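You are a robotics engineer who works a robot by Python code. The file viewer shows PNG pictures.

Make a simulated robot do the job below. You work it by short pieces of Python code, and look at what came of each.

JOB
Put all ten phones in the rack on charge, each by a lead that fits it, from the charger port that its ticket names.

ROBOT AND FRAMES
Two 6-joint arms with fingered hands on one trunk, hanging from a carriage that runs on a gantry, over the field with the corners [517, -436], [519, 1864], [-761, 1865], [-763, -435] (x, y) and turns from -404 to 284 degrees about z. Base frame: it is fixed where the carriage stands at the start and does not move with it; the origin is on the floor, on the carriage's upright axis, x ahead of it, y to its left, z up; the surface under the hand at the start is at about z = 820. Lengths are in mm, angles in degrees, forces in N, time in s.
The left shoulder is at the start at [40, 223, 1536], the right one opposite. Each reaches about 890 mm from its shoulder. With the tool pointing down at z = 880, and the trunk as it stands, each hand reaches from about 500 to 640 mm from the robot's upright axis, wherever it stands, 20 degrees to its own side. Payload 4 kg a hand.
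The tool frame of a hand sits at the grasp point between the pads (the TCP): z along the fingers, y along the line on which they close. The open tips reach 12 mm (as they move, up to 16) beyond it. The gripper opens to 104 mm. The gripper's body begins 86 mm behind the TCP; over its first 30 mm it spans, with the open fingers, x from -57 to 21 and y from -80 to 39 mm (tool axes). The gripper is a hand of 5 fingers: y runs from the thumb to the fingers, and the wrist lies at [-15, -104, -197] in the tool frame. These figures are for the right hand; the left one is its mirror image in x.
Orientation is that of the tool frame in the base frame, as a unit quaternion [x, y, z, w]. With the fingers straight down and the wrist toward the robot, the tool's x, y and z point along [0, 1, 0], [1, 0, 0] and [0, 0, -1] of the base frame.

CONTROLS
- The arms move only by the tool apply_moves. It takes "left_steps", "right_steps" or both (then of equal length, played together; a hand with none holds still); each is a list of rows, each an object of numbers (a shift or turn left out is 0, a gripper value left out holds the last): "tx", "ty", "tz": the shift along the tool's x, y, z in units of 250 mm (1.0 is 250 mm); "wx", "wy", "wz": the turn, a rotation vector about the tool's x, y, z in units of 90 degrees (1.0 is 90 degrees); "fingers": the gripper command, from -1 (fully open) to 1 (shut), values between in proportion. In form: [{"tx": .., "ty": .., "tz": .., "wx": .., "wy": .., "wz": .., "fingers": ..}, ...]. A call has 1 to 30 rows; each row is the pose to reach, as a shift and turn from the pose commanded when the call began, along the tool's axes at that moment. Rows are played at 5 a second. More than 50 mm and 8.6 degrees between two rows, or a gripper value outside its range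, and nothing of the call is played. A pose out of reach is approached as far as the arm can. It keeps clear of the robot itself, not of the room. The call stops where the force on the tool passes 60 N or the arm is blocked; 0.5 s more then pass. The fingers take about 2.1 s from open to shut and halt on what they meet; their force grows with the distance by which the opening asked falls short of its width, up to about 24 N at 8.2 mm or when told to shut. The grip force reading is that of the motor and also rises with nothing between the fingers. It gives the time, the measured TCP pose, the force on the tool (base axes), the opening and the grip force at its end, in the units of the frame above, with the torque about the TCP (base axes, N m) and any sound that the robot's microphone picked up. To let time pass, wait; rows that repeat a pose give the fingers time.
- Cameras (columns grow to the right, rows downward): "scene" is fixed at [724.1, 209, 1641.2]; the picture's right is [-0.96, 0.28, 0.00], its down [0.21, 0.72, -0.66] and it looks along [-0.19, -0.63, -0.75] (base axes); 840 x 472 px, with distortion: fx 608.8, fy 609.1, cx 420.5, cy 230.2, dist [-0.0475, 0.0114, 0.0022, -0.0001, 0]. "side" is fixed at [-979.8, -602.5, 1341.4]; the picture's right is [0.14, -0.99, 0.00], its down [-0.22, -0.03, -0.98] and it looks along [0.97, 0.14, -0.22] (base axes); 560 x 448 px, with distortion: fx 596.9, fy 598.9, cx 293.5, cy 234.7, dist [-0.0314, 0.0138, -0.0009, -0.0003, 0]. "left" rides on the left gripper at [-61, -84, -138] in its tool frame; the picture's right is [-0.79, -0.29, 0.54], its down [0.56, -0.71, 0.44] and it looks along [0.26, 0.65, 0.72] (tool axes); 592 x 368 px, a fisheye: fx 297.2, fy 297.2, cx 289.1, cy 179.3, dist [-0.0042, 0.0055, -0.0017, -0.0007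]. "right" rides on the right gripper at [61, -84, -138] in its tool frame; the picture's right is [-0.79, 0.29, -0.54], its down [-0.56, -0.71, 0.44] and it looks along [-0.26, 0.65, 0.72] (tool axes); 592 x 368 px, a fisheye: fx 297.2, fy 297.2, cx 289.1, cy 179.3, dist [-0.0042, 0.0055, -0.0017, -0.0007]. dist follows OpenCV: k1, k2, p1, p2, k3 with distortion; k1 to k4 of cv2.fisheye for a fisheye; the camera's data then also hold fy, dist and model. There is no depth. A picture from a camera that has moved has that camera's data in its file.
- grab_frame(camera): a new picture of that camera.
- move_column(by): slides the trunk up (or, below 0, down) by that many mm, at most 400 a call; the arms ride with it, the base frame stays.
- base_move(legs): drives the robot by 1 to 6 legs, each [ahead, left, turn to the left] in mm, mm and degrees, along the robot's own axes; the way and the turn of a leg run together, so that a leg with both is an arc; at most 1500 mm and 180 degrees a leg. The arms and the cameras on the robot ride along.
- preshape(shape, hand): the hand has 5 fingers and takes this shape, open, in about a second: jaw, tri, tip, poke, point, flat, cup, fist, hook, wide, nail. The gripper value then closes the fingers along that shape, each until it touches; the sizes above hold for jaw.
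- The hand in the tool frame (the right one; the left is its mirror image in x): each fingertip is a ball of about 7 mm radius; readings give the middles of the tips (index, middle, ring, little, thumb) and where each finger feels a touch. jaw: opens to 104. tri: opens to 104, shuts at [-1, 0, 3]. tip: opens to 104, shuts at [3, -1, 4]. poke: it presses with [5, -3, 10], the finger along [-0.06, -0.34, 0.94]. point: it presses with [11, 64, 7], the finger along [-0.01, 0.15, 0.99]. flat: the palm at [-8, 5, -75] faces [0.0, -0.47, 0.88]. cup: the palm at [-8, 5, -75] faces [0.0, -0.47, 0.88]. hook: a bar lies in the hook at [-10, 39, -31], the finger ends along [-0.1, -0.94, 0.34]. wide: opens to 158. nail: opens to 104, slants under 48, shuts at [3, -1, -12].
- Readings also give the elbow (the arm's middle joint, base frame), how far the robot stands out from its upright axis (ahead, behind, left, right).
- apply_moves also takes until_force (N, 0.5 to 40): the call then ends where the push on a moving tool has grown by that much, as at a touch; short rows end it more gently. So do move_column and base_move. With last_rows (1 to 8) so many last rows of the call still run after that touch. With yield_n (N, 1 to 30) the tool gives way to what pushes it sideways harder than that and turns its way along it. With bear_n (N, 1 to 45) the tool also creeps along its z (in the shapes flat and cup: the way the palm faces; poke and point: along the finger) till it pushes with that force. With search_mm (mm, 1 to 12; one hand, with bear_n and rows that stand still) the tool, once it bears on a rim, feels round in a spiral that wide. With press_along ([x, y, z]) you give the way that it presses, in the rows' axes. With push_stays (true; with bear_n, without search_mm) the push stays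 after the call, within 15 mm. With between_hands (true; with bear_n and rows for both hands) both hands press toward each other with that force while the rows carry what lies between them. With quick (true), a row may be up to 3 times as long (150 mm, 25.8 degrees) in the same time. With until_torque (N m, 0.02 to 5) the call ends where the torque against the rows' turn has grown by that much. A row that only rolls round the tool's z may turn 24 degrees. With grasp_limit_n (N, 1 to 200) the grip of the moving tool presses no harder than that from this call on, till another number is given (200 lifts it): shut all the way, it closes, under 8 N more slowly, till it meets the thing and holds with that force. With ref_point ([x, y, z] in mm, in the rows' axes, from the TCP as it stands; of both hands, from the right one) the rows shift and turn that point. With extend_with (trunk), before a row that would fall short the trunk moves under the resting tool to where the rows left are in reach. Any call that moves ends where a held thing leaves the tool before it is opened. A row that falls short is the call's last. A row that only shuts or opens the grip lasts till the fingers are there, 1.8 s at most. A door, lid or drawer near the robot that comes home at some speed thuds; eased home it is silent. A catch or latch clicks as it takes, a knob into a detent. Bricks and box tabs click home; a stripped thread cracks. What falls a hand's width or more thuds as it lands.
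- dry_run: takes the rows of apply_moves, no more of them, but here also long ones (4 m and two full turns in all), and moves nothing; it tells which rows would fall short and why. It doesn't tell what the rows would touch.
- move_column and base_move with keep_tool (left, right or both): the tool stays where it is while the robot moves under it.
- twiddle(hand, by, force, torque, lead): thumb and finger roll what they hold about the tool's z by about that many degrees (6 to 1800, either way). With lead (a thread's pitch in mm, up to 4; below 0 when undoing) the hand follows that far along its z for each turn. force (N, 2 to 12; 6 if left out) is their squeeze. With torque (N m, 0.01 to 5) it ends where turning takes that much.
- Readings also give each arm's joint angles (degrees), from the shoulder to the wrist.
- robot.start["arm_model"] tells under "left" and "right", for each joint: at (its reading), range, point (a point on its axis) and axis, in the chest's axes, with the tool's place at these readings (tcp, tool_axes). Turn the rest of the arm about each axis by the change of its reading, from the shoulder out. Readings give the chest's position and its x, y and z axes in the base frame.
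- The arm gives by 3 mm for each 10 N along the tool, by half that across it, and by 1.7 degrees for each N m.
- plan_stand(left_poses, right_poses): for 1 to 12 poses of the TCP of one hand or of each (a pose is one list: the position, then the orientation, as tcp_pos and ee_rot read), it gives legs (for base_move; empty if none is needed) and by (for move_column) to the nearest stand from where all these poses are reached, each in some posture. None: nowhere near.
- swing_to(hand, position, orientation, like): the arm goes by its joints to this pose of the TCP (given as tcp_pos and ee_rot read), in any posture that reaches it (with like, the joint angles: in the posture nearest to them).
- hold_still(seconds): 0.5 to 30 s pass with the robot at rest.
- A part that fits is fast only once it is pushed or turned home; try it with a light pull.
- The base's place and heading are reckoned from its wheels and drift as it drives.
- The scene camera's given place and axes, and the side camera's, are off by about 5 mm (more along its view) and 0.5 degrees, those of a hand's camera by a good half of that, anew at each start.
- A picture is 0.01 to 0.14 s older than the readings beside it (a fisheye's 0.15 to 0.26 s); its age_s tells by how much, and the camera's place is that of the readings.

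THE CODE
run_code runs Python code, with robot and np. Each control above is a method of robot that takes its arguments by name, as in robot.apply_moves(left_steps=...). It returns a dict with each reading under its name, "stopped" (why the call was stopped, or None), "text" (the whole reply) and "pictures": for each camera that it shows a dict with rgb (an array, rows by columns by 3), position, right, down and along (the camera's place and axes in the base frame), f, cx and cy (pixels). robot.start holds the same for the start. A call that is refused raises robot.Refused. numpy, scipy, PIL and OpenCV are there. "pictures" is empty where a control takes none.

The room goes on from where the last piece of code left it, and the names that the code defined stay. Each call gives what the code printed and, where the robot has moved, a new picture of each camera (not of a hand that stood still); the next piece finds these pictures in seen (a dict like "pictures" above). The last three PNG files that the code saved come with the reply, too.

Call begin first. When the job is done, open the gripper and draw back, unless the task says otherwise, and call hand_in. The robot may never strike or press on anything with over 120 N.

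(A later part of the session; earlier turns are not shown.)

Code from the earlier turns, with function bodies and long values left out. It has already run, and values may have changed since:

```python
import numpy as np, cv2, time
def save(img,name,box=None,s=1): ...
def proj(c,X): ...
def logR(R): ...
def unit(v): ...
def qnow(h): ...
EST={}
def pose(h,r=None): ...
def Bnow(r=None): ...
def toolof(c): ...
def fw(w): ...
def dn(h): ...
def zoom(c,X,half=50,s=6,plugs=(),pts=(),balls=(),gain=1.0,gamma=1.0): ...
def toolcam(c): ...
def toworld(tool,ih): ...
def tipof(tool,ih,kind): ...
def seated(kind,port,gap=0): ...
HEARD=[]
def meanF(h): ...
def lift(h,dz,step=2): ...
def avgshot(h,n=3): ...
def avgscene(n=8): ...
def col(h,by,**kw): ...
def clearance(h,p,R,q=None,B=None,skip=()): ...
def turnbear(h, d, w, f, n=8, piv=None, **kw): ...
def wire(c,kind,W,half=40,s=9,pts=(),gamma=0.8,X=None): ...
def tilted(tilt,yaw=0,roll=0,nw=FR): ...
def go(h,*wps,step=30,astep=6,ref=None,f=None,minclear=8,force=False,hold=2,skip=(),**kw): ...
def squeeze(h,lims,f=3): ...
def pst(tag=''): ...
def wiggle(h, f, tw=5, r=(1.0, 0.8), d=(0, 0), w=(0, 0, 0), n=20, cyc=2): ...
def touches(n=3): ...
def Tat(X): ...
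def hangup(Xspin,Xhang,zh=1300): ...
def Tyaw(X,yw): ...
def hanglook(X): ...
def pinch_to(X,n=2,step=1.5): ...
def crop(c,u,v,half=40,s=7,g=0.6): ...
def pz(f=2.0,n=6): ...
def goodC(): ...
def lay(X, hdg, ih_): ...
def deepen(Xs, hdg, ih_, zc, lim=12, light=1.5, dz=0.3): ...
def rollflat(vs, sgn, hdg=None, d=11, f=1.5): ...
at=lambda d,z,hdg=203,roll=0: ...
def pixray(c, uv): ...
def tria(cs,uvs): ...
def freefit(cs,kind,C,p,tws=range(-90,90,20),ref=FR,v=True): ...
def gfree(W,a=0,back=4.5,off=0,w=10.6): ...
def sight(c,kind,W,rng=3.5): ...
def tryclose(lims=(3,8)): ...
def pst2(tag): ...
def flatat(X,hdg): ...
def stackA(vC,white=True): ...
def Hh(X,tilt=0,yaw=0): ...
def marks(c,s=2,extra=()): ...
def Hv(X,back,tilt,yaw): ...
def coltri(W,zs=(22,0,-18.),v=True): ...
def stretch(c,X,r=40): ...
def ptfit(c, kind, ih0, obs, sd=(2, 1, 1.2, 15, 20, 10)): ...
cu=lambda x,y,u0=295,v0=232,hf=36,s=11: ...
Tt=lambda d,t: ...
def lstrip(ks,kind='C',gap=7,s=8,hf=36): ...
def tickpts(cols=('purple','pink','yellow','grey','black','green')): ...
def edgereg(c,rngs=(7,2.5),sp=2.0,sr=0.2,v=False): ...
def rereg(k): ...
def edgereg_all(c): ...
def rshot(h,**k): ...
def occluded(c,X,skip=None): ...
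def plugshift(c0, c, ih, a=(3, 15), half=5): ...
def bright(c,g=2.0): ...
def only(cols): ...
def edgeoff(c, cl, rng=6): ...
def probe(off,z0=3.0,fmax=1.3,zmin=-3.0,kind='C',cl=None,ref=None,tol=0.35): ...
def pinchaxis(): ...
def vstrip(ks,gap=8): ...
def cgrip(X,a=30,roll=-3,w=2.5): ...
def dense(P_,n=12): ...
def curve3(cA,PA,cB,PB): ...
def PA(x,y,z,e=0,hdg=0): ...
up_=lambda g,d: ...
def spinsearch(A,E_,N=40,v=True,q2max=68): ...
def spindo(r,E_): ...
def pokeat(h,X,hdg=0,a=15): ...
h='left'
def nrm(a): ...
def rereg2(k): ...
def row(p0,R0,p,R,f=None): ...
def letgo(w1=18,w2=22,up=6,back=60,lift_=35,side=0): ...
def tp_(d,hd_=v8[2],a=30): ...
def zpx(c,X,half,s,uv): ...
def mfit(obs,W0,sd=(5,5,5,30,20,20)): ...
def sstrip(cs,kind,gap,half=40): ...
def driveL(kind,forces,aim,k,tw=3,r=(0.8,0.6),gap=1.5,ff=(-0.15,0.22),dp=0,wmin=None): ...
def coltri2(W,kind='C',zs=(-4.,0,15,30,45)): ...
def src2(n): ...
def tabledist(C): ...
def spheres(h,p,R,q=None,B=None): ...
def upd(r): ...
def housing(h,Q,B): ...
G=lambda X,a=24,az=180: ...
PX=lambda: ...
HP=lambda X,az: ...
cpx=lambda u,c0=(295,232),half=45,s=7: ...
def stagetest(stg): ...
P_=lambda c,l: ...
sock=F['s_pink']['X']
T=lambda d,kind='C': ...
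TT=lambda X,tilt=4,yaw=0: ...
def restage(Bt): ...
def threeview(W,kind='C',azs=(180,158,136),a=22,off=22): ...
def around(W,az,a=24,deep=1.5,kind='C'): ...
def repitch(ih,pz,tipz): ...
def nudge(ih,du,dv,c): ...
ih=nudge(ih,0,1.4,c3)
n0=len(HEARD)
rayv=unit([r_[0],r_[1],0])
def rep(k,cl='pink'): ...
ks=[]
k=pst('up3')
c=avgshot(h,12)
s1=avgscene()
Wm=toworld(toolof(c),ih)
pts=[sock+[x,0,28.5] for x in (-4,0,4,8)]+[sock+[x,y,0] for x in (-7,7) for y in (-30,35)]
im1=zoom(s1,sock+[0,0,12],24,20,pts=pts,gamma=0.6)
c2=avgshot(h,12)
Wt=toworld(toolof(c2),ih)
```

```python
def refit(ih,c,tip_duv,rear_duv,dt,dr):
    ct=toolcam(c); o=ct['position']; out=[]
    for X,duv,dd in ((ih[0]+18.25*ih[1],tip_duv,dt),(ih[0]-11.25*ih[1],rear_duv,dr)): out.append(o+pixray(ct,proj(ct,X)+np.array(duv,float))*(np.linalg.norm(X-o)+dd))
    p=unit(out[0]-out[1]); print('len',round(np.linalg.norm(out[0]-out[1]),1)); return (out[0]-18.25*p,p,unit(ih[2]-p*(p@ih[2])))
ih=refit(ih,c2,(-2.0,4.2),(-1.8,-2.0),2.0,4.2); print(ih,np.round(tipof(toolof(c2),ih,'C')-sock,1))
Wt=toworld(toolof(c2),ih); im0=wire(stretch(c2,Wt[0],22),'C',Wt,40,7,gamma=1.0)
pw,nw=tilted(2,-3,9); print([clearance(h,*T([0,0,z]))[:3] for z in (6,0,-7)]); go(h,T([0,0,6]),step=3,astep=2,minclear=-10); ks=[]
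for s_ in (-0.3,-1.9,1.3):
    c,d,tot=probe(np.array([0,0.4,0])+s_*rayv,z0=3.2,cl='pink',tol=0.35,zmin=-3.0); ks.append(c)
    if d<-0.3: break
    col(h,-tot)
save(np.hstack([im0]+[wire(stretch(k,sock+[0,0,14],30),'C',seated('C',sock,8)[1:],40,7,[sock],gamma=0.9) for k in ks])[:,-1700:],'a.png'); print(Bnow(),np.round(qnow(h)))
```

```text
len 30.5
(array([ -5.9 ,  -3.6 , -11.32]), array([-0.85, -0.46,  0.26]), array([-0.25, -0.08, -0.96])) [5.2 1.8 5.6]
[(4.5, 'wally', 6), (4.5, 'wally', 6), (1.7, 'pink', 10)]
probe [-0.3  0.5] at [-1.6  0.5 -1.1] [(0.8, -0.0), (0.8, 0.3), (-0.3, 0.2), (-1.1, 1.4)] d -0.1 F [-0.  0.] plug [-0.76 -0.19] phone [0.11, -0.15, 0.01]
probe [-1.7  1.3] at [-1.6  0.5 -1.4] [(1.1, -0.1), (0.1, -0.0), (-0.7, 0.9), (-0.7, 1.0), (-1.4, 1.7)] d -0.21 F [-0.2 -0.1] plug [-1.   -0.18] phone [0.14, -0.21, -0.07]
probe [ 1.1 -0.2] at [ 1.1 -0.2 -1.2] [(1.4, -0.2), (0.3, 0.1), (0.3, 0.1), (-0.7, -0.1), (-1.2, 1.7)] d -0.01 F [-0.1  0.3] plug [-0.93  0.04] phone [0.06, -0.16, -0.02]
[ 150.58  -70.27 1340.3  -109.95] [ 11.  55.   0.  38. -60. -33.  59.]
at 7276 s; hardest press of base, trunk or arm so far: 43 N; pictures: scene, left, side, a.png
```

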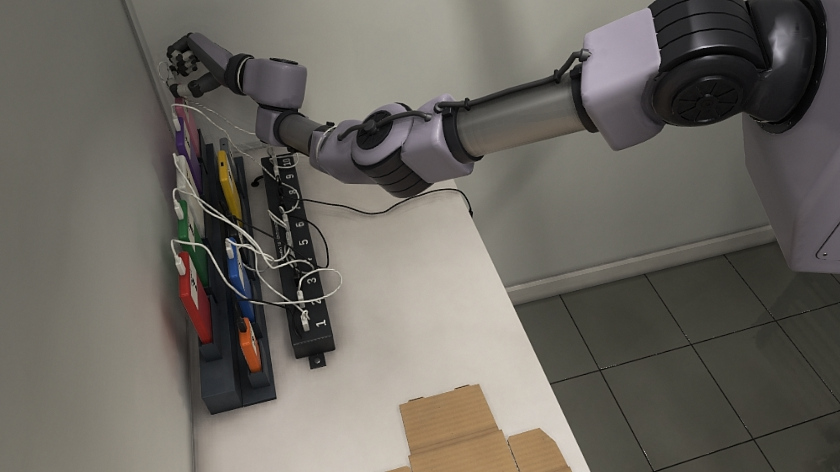

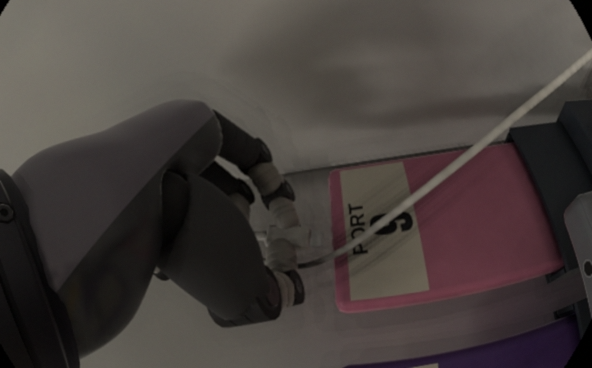

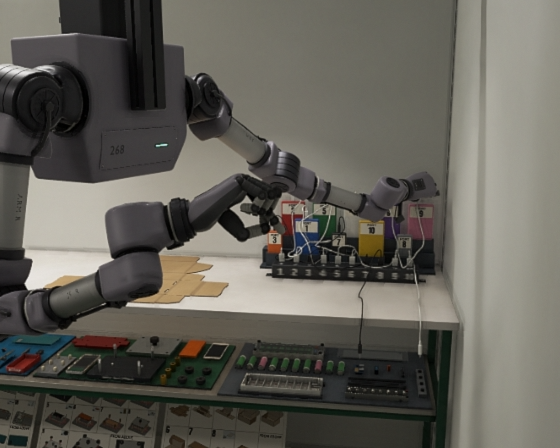

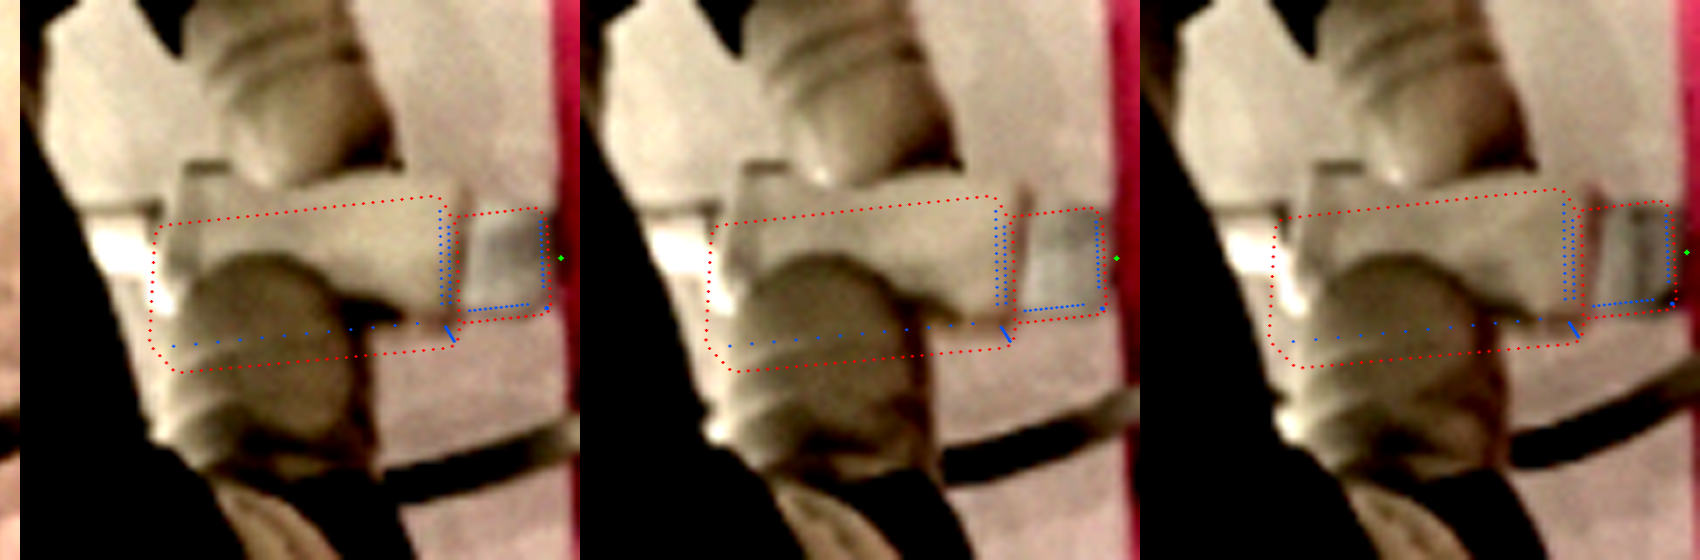

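```python
c=avgshot(h,4); s1=avgscene(); s2=avgscene(); s1['rgb']=((s1['rgb'].astype(float)+s2['rgb'])/2).astype(np.uint8); Wm=toworld(toolof(c),ih); rear=Wm[0]-11.25*Wm[1]; print(np.round(rear-sock,1),np.round(tipof(toolof(c),ih,'C')-sock,1),np.round(np.mean(c['tips'],0)-sock,1))
pts=[rear+[x,0,0] for x in (-4,0,4)]+[rear-10*Wm[1]]+[sock+[x,y,0] for x in (-7,7) for y in (-30,35)]
sx=stretch(s1,sock+[0,0,20],16)
save(np.hstack([zoom(sx,sock+[0,0,16],24,19,pts=pts,gamma=1.0),zoom(sx,sock+[0,0,16],24,19,gamma=1.0)]),'a.png')
```

```text
[ 2.  -4.8 32.9] [ 1.2 -0.2  3.8] [ 0.7 -2.1 26.1]
at 7277 s; hardest press of base, trunk or arm so far: 43 N; pictures: scene, side, a.png
```

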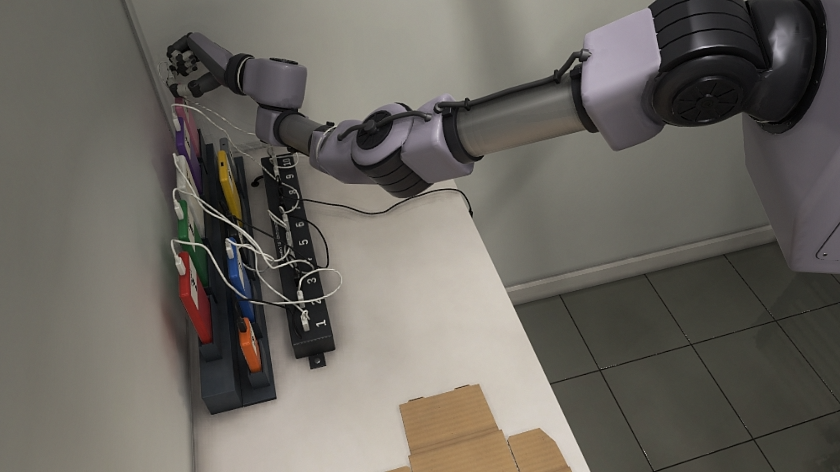

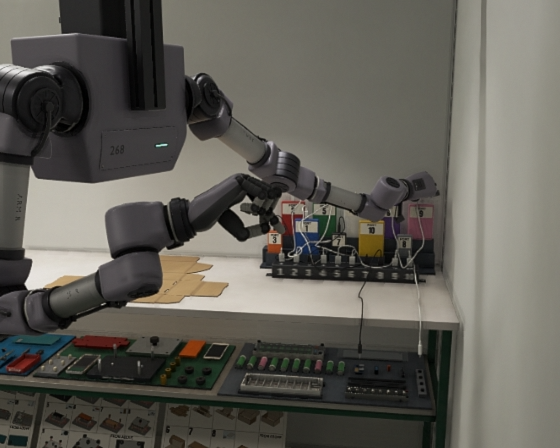

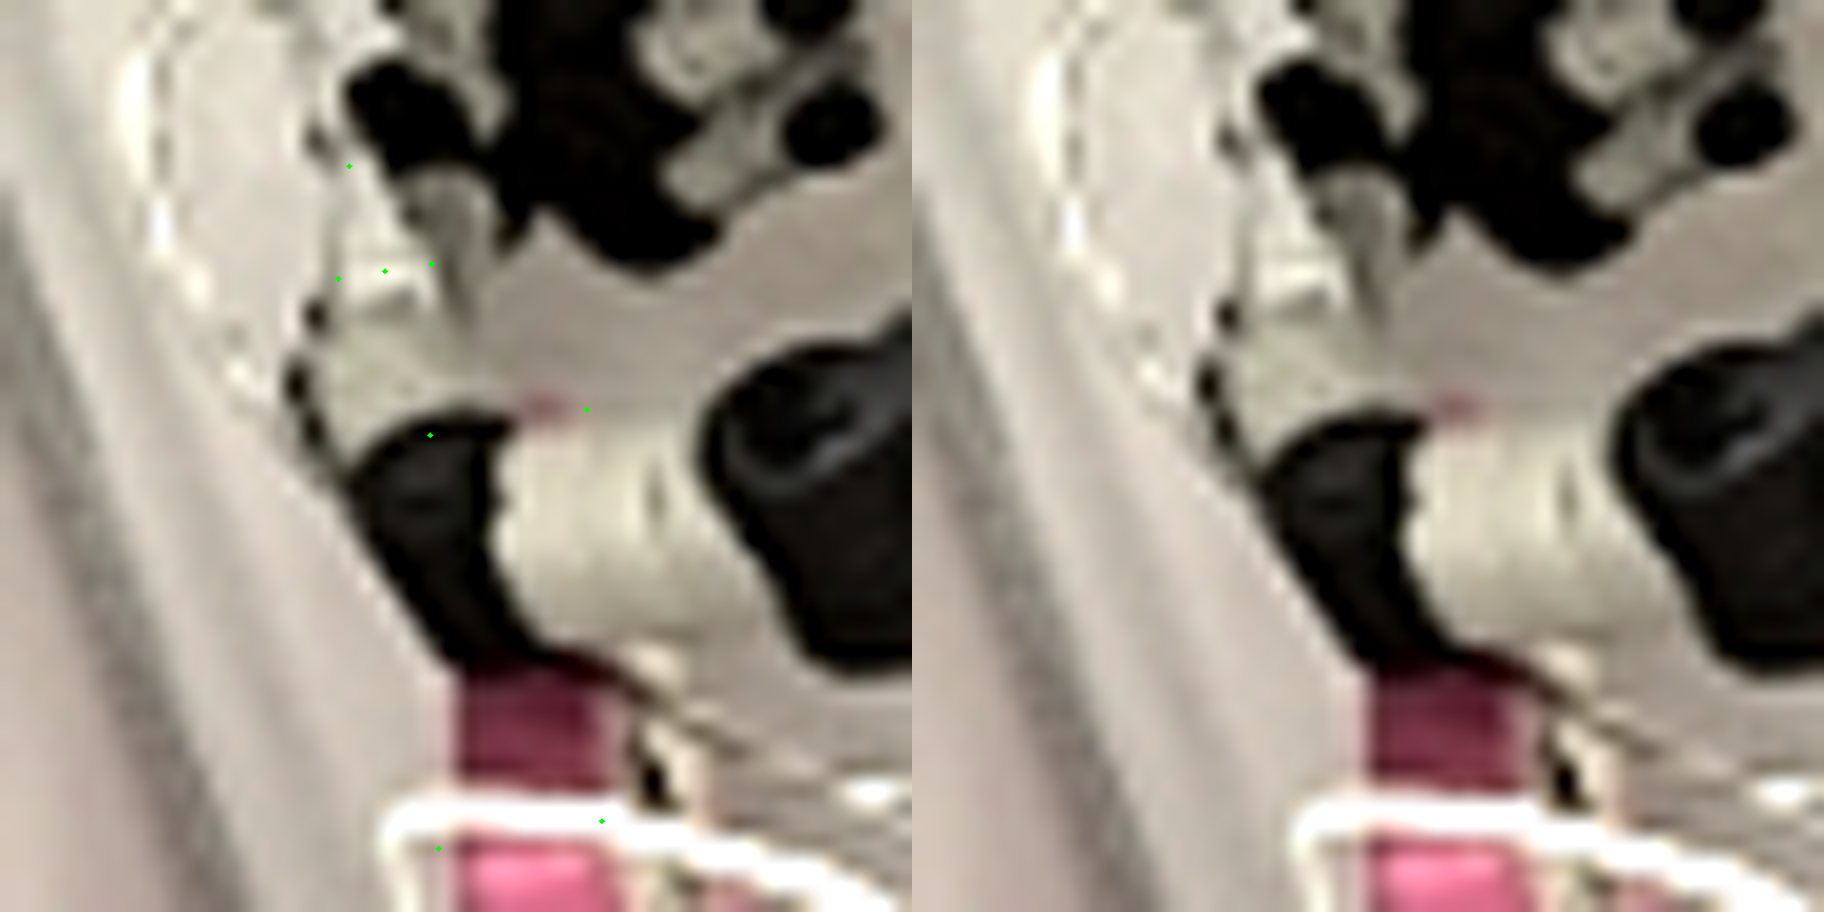

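```python
pw,nw=tilted(3,-2,12); print([clearance(h,*T([0,0,z]))[:3] for z in (4,-7)]); go(h,T([0,1,4]),step=3,astep=2,minclear=-10); ks=[]
for x_ in (-0.4,-2.9,-1.4):
    c,d,tot=probe(np.array([x_,1.3-0.3*x_,0]),z0=1.85,cl='pink',tol=0.3,zmin=-3.0); ks.append(c)
    if d<-0.55: break
    col(h,-tot+0.5)
save(np.hstack([wire(stretch(k,sock+[0,0,14],30),'C',seated('C',sock,8)[1:],40,7,[sock],gamma=0.9) for k in ks])[:,-1700:],'a.png'); print(Bnow(),np.round(qnow(h)))
```

```text
[(2.1, 'wally', 6), (2.1, 'wally', 6)]
probe [-0.4  1.4] at [-1.5  1.4 -2.6] [(1.0, -0.5), (1.0, -0.0), (-0.0, -0.4), (-1.0, -0.3), (-1.0, -0.1), (-2.1, -0.0), (-2.6, 1.6)] d -1.47 F [-0.2  0.4] plug [-0.97  0.33] phone [0.07, -0.08, -0.0]
[ 150.48  -71.17 1337.3  -109.95] [ 12.  54.   0.  38. -54. -33.  50.]
at 7298 s; hardest press of base, trunk or arm so far: 43 N; pictures: scene, right, left, side, a.png
```

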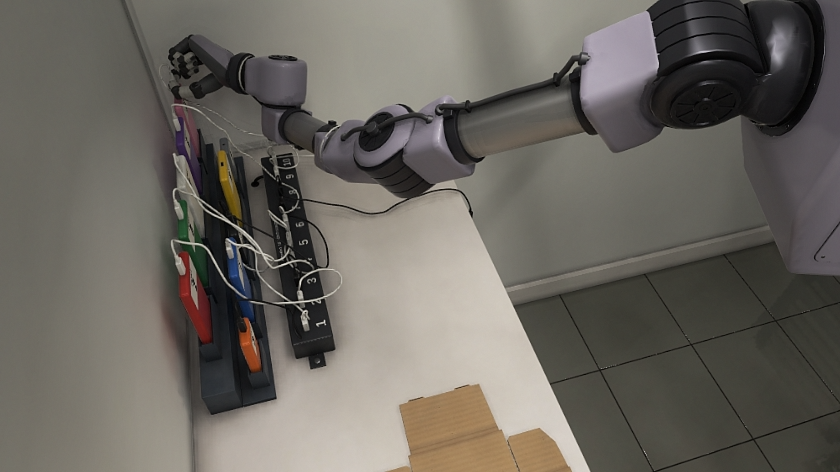

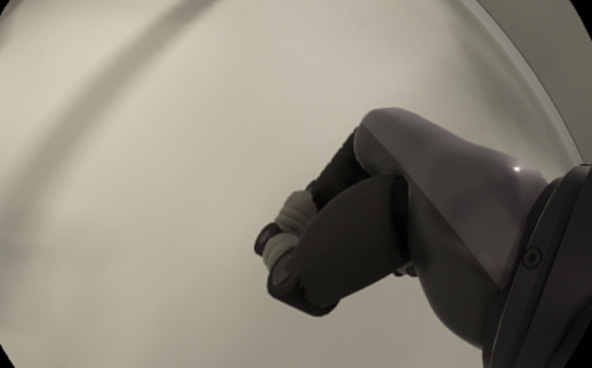

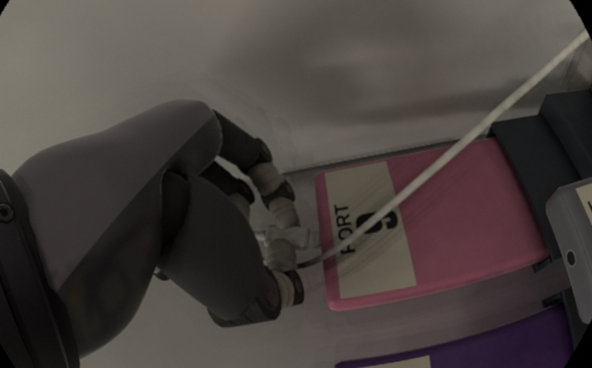

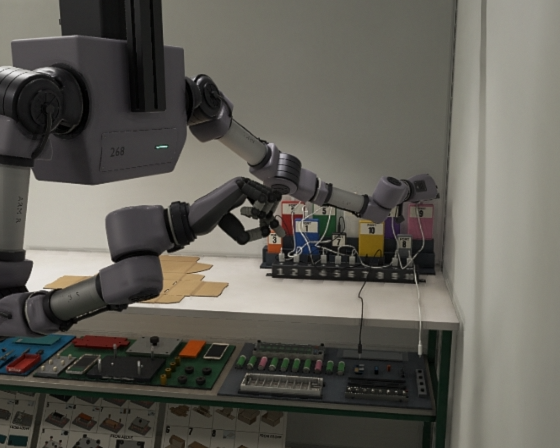

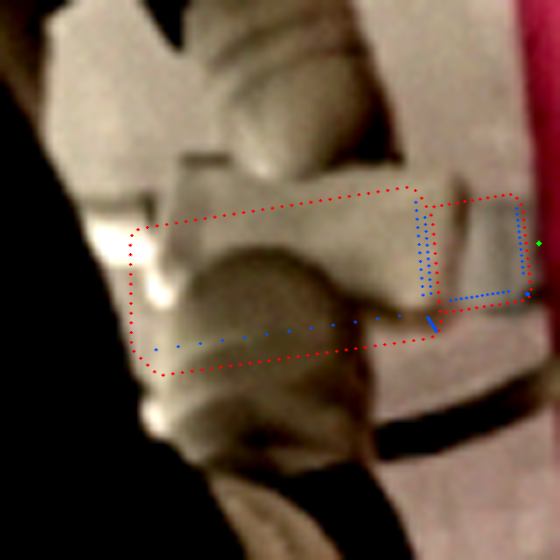

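```python
ks=[]; k=pst('start'); rep(k)
wiggle(h,2.5,tw=2,r=(0.4,0.3),d=(0,1.4),w=(-6.5,0,0),n=12); k=pst('up1'); rep(k)
wiggle(h,3.5,tw=3,r=(0.6,0.4),d=(0,2.0),w=(-5.5,0,0),n=14); k=pst('up2'); rep(k)
vstrip(ks)
```

```text
start pinch [-1.7 -1.7 19.5] F [ 0.3 -0.   2.3] yaw -2.9 roll 11.4 pitch 18 w 1.8 n 5
    [[-5.5, 3.6, -11.4], [1.3, -8.1, -13.6]] [0.06, -0.13, -0.01] [-1.5  1.4 -2.6]
up1 pinch [-1.6 -0.6 19.1] F [-0.2  0.5  2.8] yaw -2.4 roll 4.7 pitch 18 w 1.8 n 5
    [[-4.8, 3.3, -12.1], [1.0, -7.9, -13.3]] [0.1, -0.14, -0.0] [-1.4 -0.  -3.2]
up2 pinch [-0.8  1.2 19.5] F [-0.4 -0.8  2.8] yaw 3.5 roll 4.3 pitch 17 w 1.8 n 5
    [[-4.7, 3.0, -12.1], [0.4, -8.6, -13.8]] [0.08, -0.13, 0.07] [-1.4 -0.1 -3.6]
at 7306 s; hardest press of base, trunk or arm so far: 43 N; pictures: scene, left, side, a.png
```

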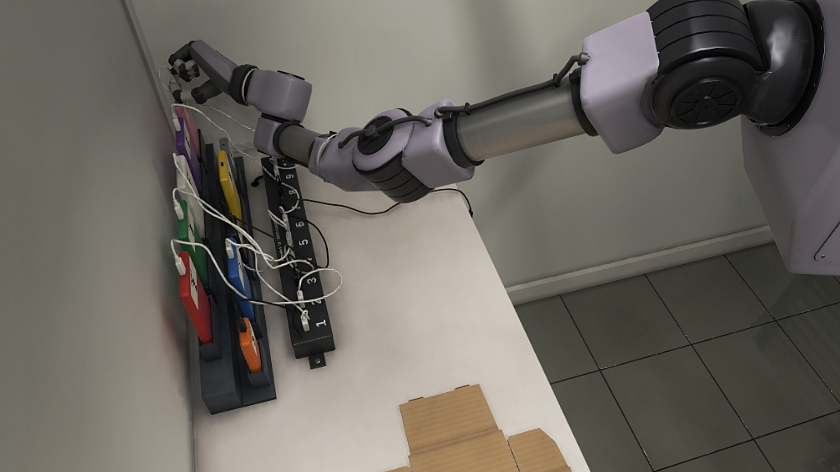

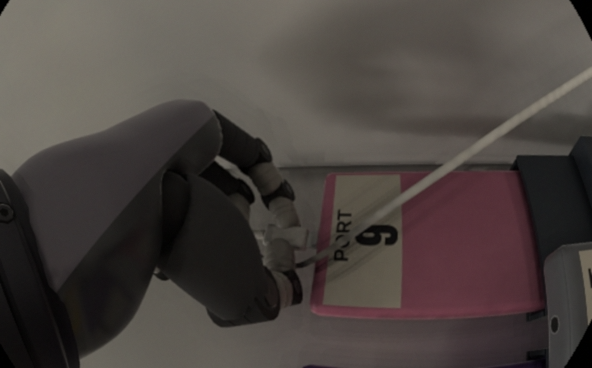

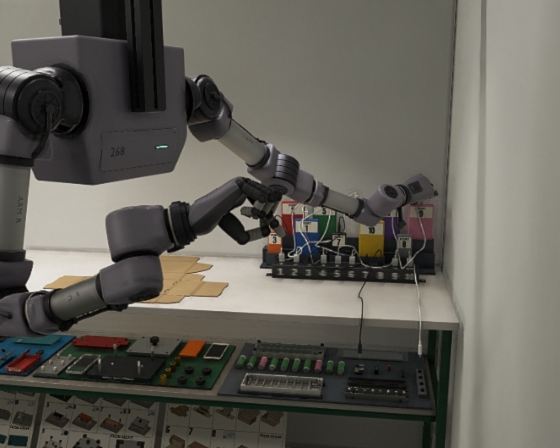

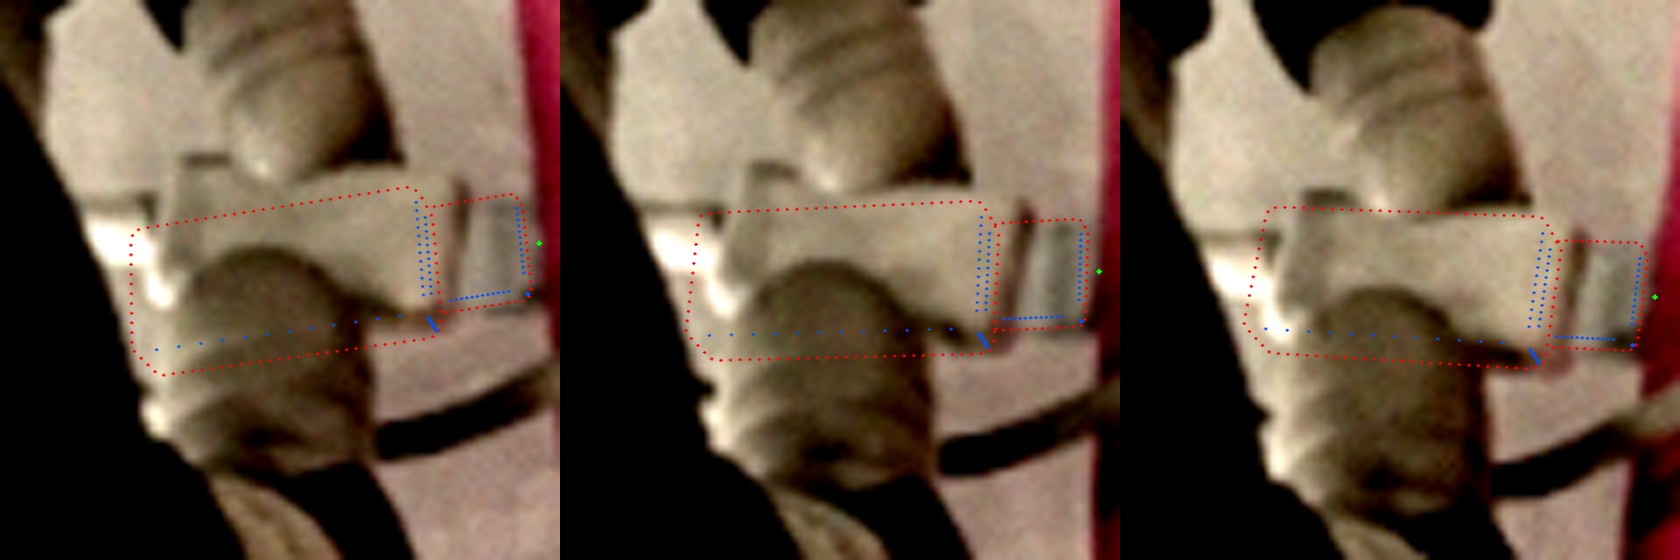

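```python
ks=[]
wiggle(h,5.5,tw=3,r=(0.7,0.5),d=(0,0.5),w=(1,3,0)); k=pst('5.5'); rep(k)
wiggle(h,7.0,tw=3.5,r=(0.8,0.6),d=(np.clip(0.9*(k['Fm'][0]-0.2),-1,1.2),0.3),w=(np.clip(1.5*(k['Fm'][1]+0.2),-2,2),3,0)); k=pst('7'); rep(k)
vstrip(ks,5); print(clearance(h,*pose(h)),HEARD[n0:])
```

```text
5.5 pinch [ 0.6  0.3 18.2] F [ 0.5 -0.8  5.9] yaw 1.7 roll 4.0 pitch 20 w 1.9 n 5
    [[-5.6, 2.2, -11.7], [0.9, -7.2, -14.0]] [-0.01, -0.12, 0.05] [-1.5  0.1 -4.9]
7 pinch [ 2.9  0.3 16.2] F [ 0.6 -0.5  6.8] yaw 1.7 roll 2.9 pitch 23 w 1.9 n 7
    [[-5.1, 2.7, -11.8], [1.2, -6.9, -13.5]] [-0.02, -0.17, 0.1] [-0.4 -0.3 -6.8]
(-1.5, 'pink', 10) []
at 7318 s; hardest press of base, trunk or arm so far: 43 N; pictures: scene, left, side, a.png
```

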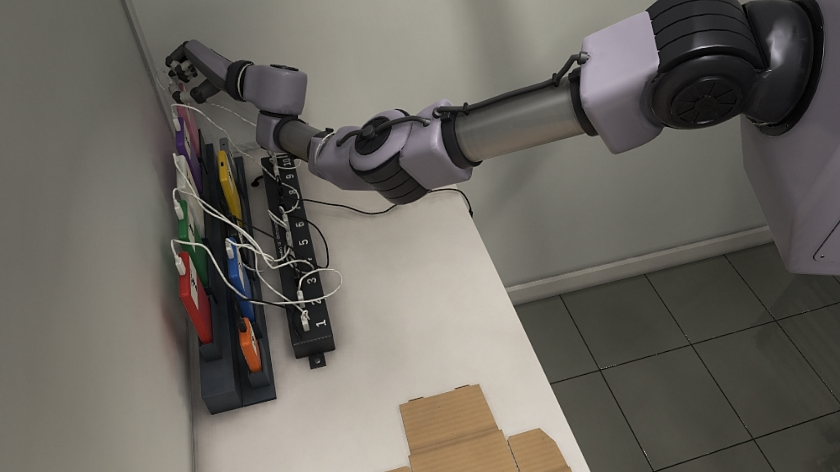

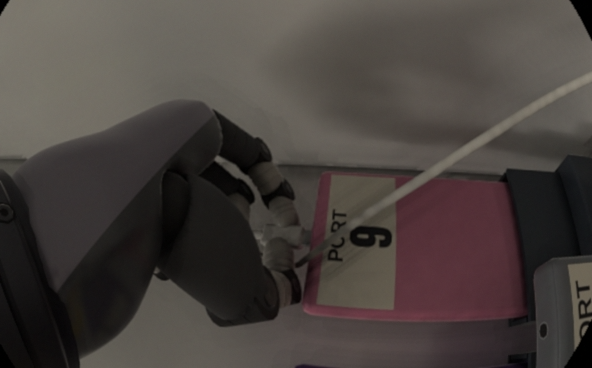

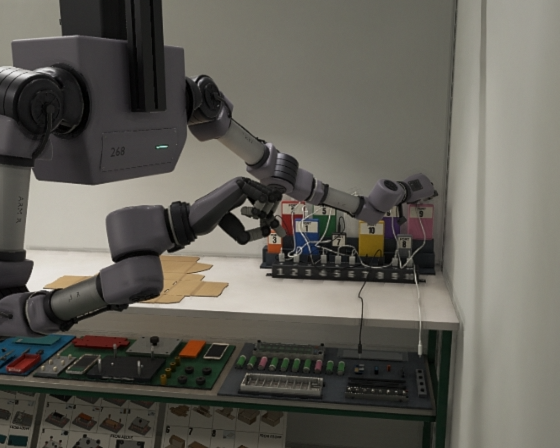

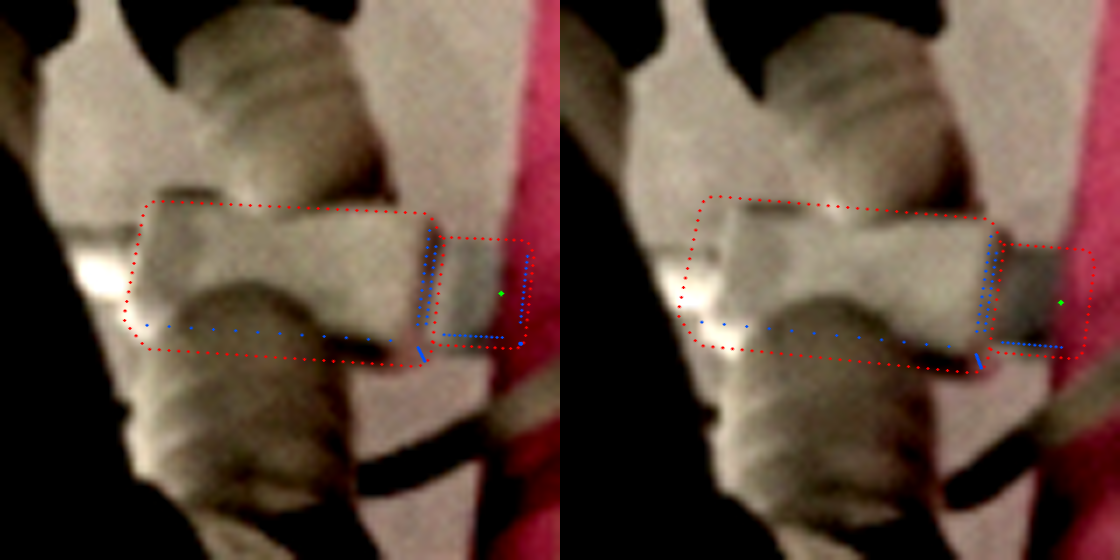

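```python
ks=[]
turnbear(h,(-2.6,0.6),(2,6,0),4.5,n=10); k=pst('re'); rep(k)
squeeze(h,(14,),4.5)
wiggle(h,8.5,tw=3,r=(0.7,0.5),d=(np.clip(0.8*(0.3-k['m'][0])-0.6,-2,1),np.clip(0.8*(1.2-k['m'][1])+0.6,-1,1.5)),w=(np.clip(1.0*(k['Fm'][1]+0.4),-2,2),1,0),n=14); k=pst('8.5'); rep(k)
vstrip(ks,3); print(clearance(h,*pose(h)),HEARD[n0:])
```

```text
re pinch [ 0.3  0.6 16.5] F [ 1.4 -2.4  4.2] yaw -1.6 roll 0.4 pitch 30 w 2.0 n 5
    [[-4.5, 3.0, -12.0], [0.6, -7.1, -13.8]] [0.04, -0.18, 0.12] [-5.1  1.3 -5.2]
8.5 pinch [ 0.4  0.1 15.1] F [ 1.  -2.7  8.3] yaw -5.2 roll 7.7 pitch 30 w 1.4 n 5
    [[-5.0, 4.5, -12.5], [2.7, -6.1, -14.5]] [0.1, -0.24, 0.03] [-5.7  0.1 -7.9]
(-0.4, 'pink', 10) []
at 7326 s; hardest press of base, trunk or arm so far: 43 N; pictures: scene, left, side, a.png
```

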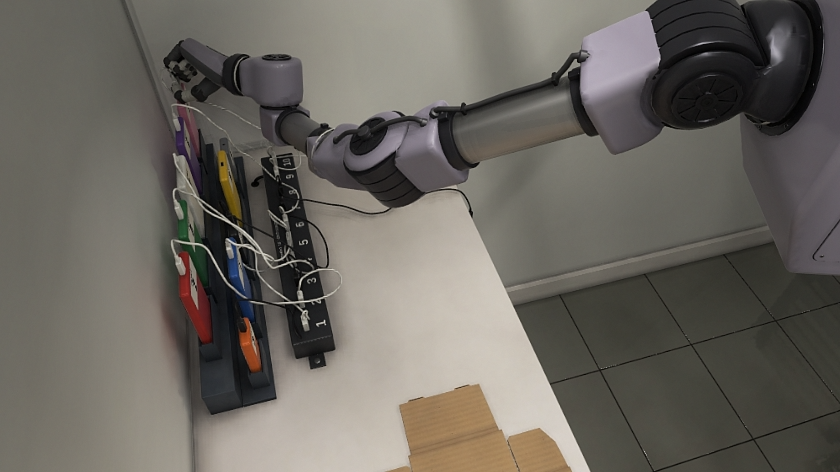

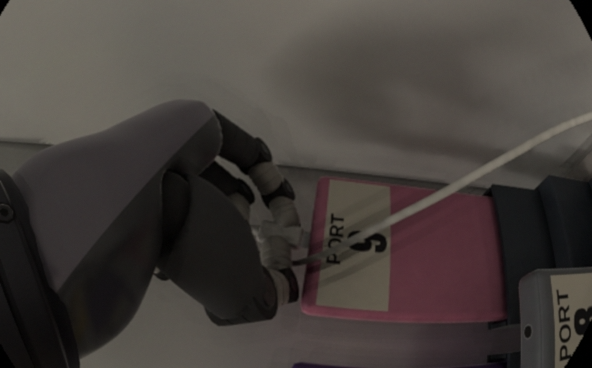

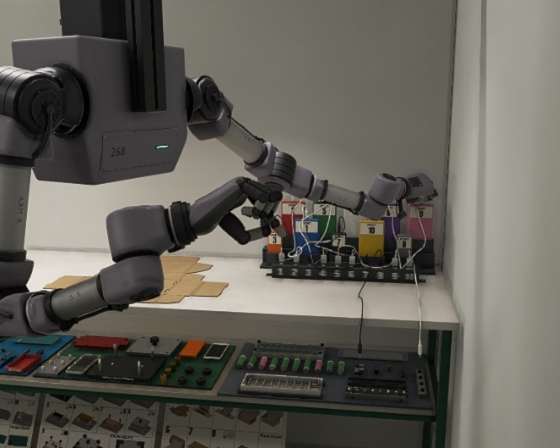

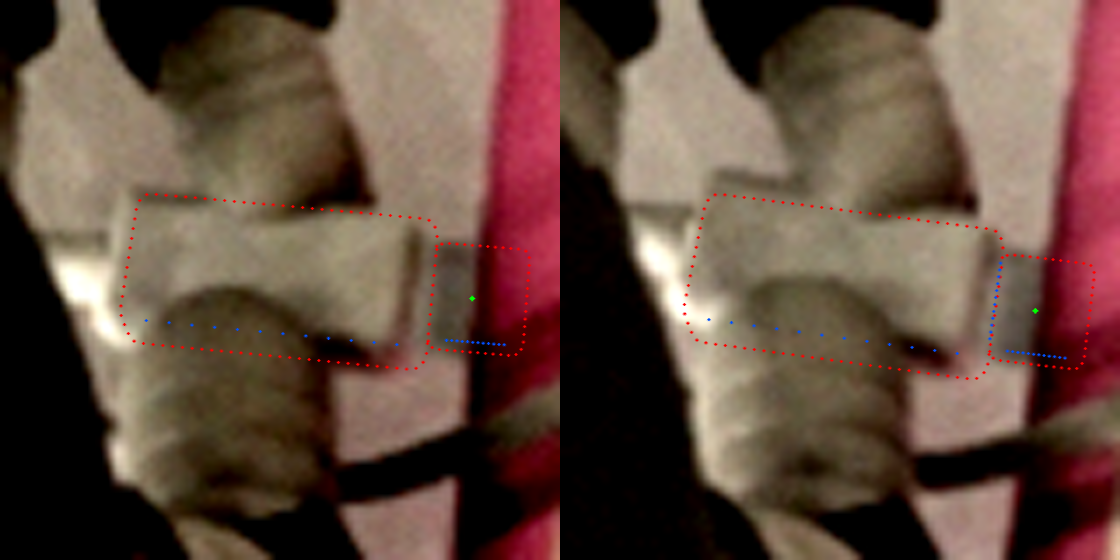

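```python
ks=[]; upd(robot.apply_moves(**{h+'_steps':[{'fingers':1.0}]*4},grasp_limit_n=8,bear_n=3.5,press_along=dn(h))); EST[h]=None; k=pst('ease'); rep(k)
turnbear(h,(0,np.clip(0.5*k['Fm'][1],-1.5,1.5)),(0,0,0),2.0,n=8); k=pst('relax'); rep(k)
upd(robot.apply_moves(**{h+'_steps':[{'fingers':fw(w_)} for w_ in (8,8,16,16,16)]})); EST[h]=None; k=pst('open'); rep(k); s1=avgscene()
for a in (28,32): g=cgrip(sock+[-1,1.3,22.0],a,-2); print(a,clearance(h,*g),np.round(logR(g[1]@pose(h)[1].T),1))
vstrip(ks,4); sx=stretch(s1,sock+[0,0,20],16); save(zoom(sx,sock+[0,0,16],24,19,pts=[sock+[x,0,26.5] for x in (-4,0,4)]+[sock+[x,y,0] for x in (-7,7) for y in (-30,35)]),'b.png')
```

```text
ease pinch [ 0.5  2.  16.1] F [ 0.8 -2.1  4.6] yaw -3.0 roll 4.0 pitch 31 w 0.8 n 5
    [[-6.1, 3.7, -11.7], [1.0, -7.0, -12.9]] [-0.06, -0.17, 0.07] [-6.1  0.8 -6.3]
relax pinch [-0.7  1.5 16.2] F [-0.1 -0.9  2.2] yaw -5.2 roll 0.2 pitch 30 w 0.7 n 5
    [[-4.8, 2.8, -10.4], [1.4, -6.8, -13.1]] [-0.01, -0.17, 0.06] [-6.7  1.  -5.7]
open pinch [-2.6  0.5 16.5] F [-0.3 -1.   2.6] yaw -4.0 roll -12.9 pitch 30 w 15.6 n 6
    [None, [-2.7, -41.1, -13.1]] [-0.0, -0.18, 0.02] [-7.6  1.2 -4.7]
28 (9.7, 'wally', 6) [ 5.8 -2.5  1.4]
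32 (9.8, 'wally', 6) [5.9 1.5 1. ]
at 7334 s; hardest press of base, trunk or arm so far: 43 N; pictures: scene, left, side, a.png, b.png
```

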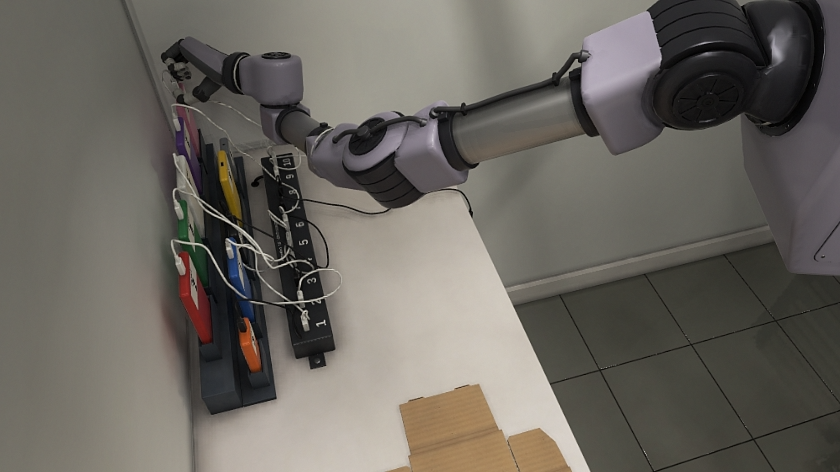

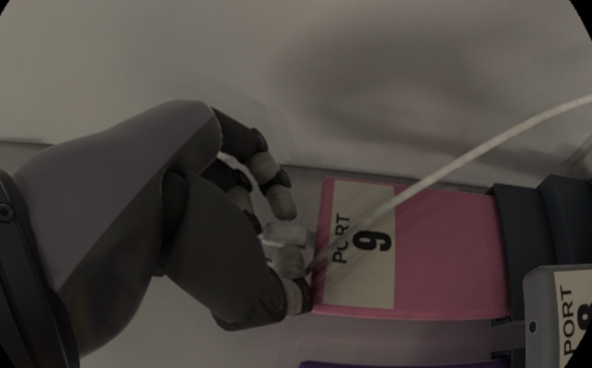

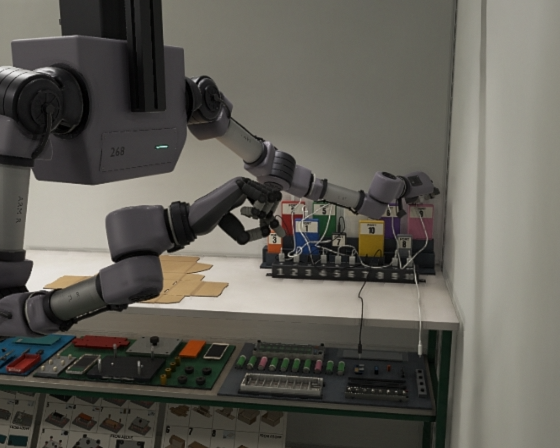

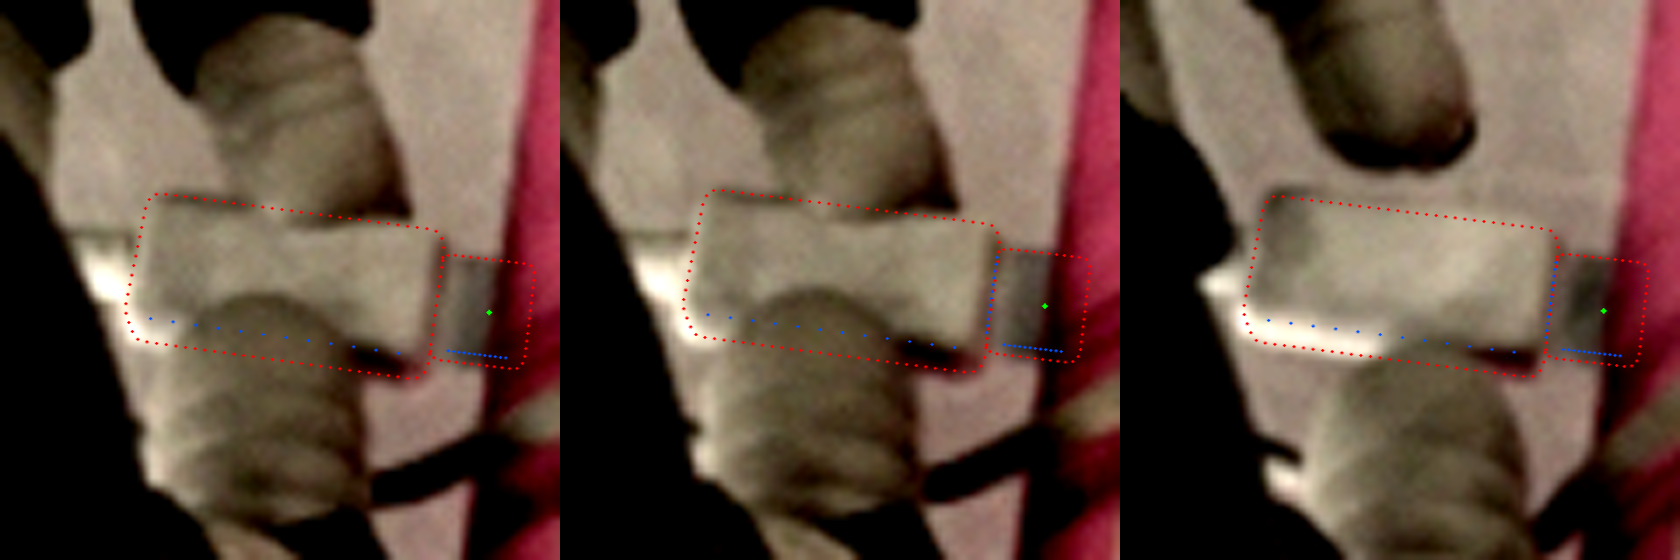

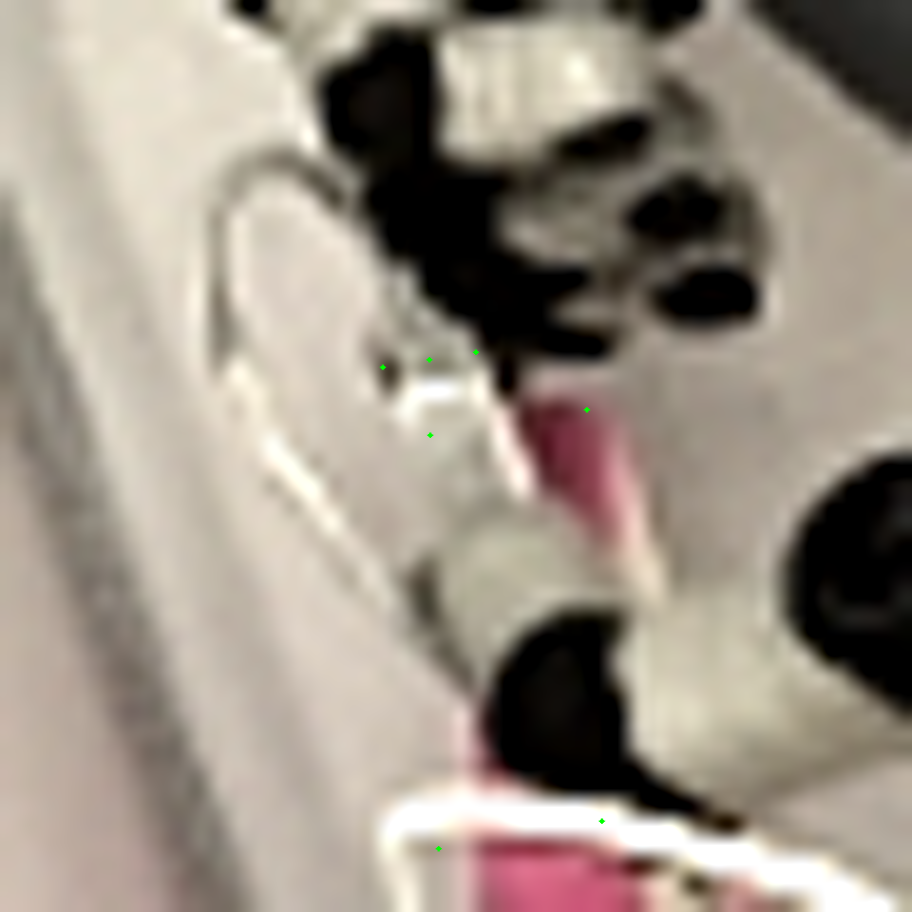

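```python
ks=[]; lift(h,4,2); g=cgrip(sock+[-0.6,1.3,22.0],32,-2)
r=go(h,(g[0]+[0,0,1],g[1]),step=3,astep=3,minclear=-14,force=True); print(meanF(h))
for i in range(2):
    c=rshot(h); go(h,g,step=3,astep=3,minclear=-14)
k=pst('open'); rep(k); s1=avgscene(); sx=stretch(s1,sock+[0,0,20],16)
save(np.hstack([wire(stretch(k,sock+[0,0,14],30),'C',seated('C',sock,4)[1:],45,10,[sock],gamma=0.9),zoom(sx,sock+[0,0,16],25,18,pts=[sock+[x,0,26.5] for x in (-4,0,4)]+[sock+[x,y,0] for x in (-7,7) for y in (-30,35)],balls=k['tips'])]),'a.png')
```

```text
[ 0.35 -0.23 -0.06]
open pinch [-1.4  2.6 21.2] F [ 0.2 -0.   0.2] yaw -6.0 roll -9.2 pitch 32 w 15.8 n 5
    None [-0.01, -0.14, -0.01] [-6.9  5.3  0.8]
at 7343 s; hardest press of base, trunk or arm so far: 43 N; pictures: scene, left, side, a.png
```

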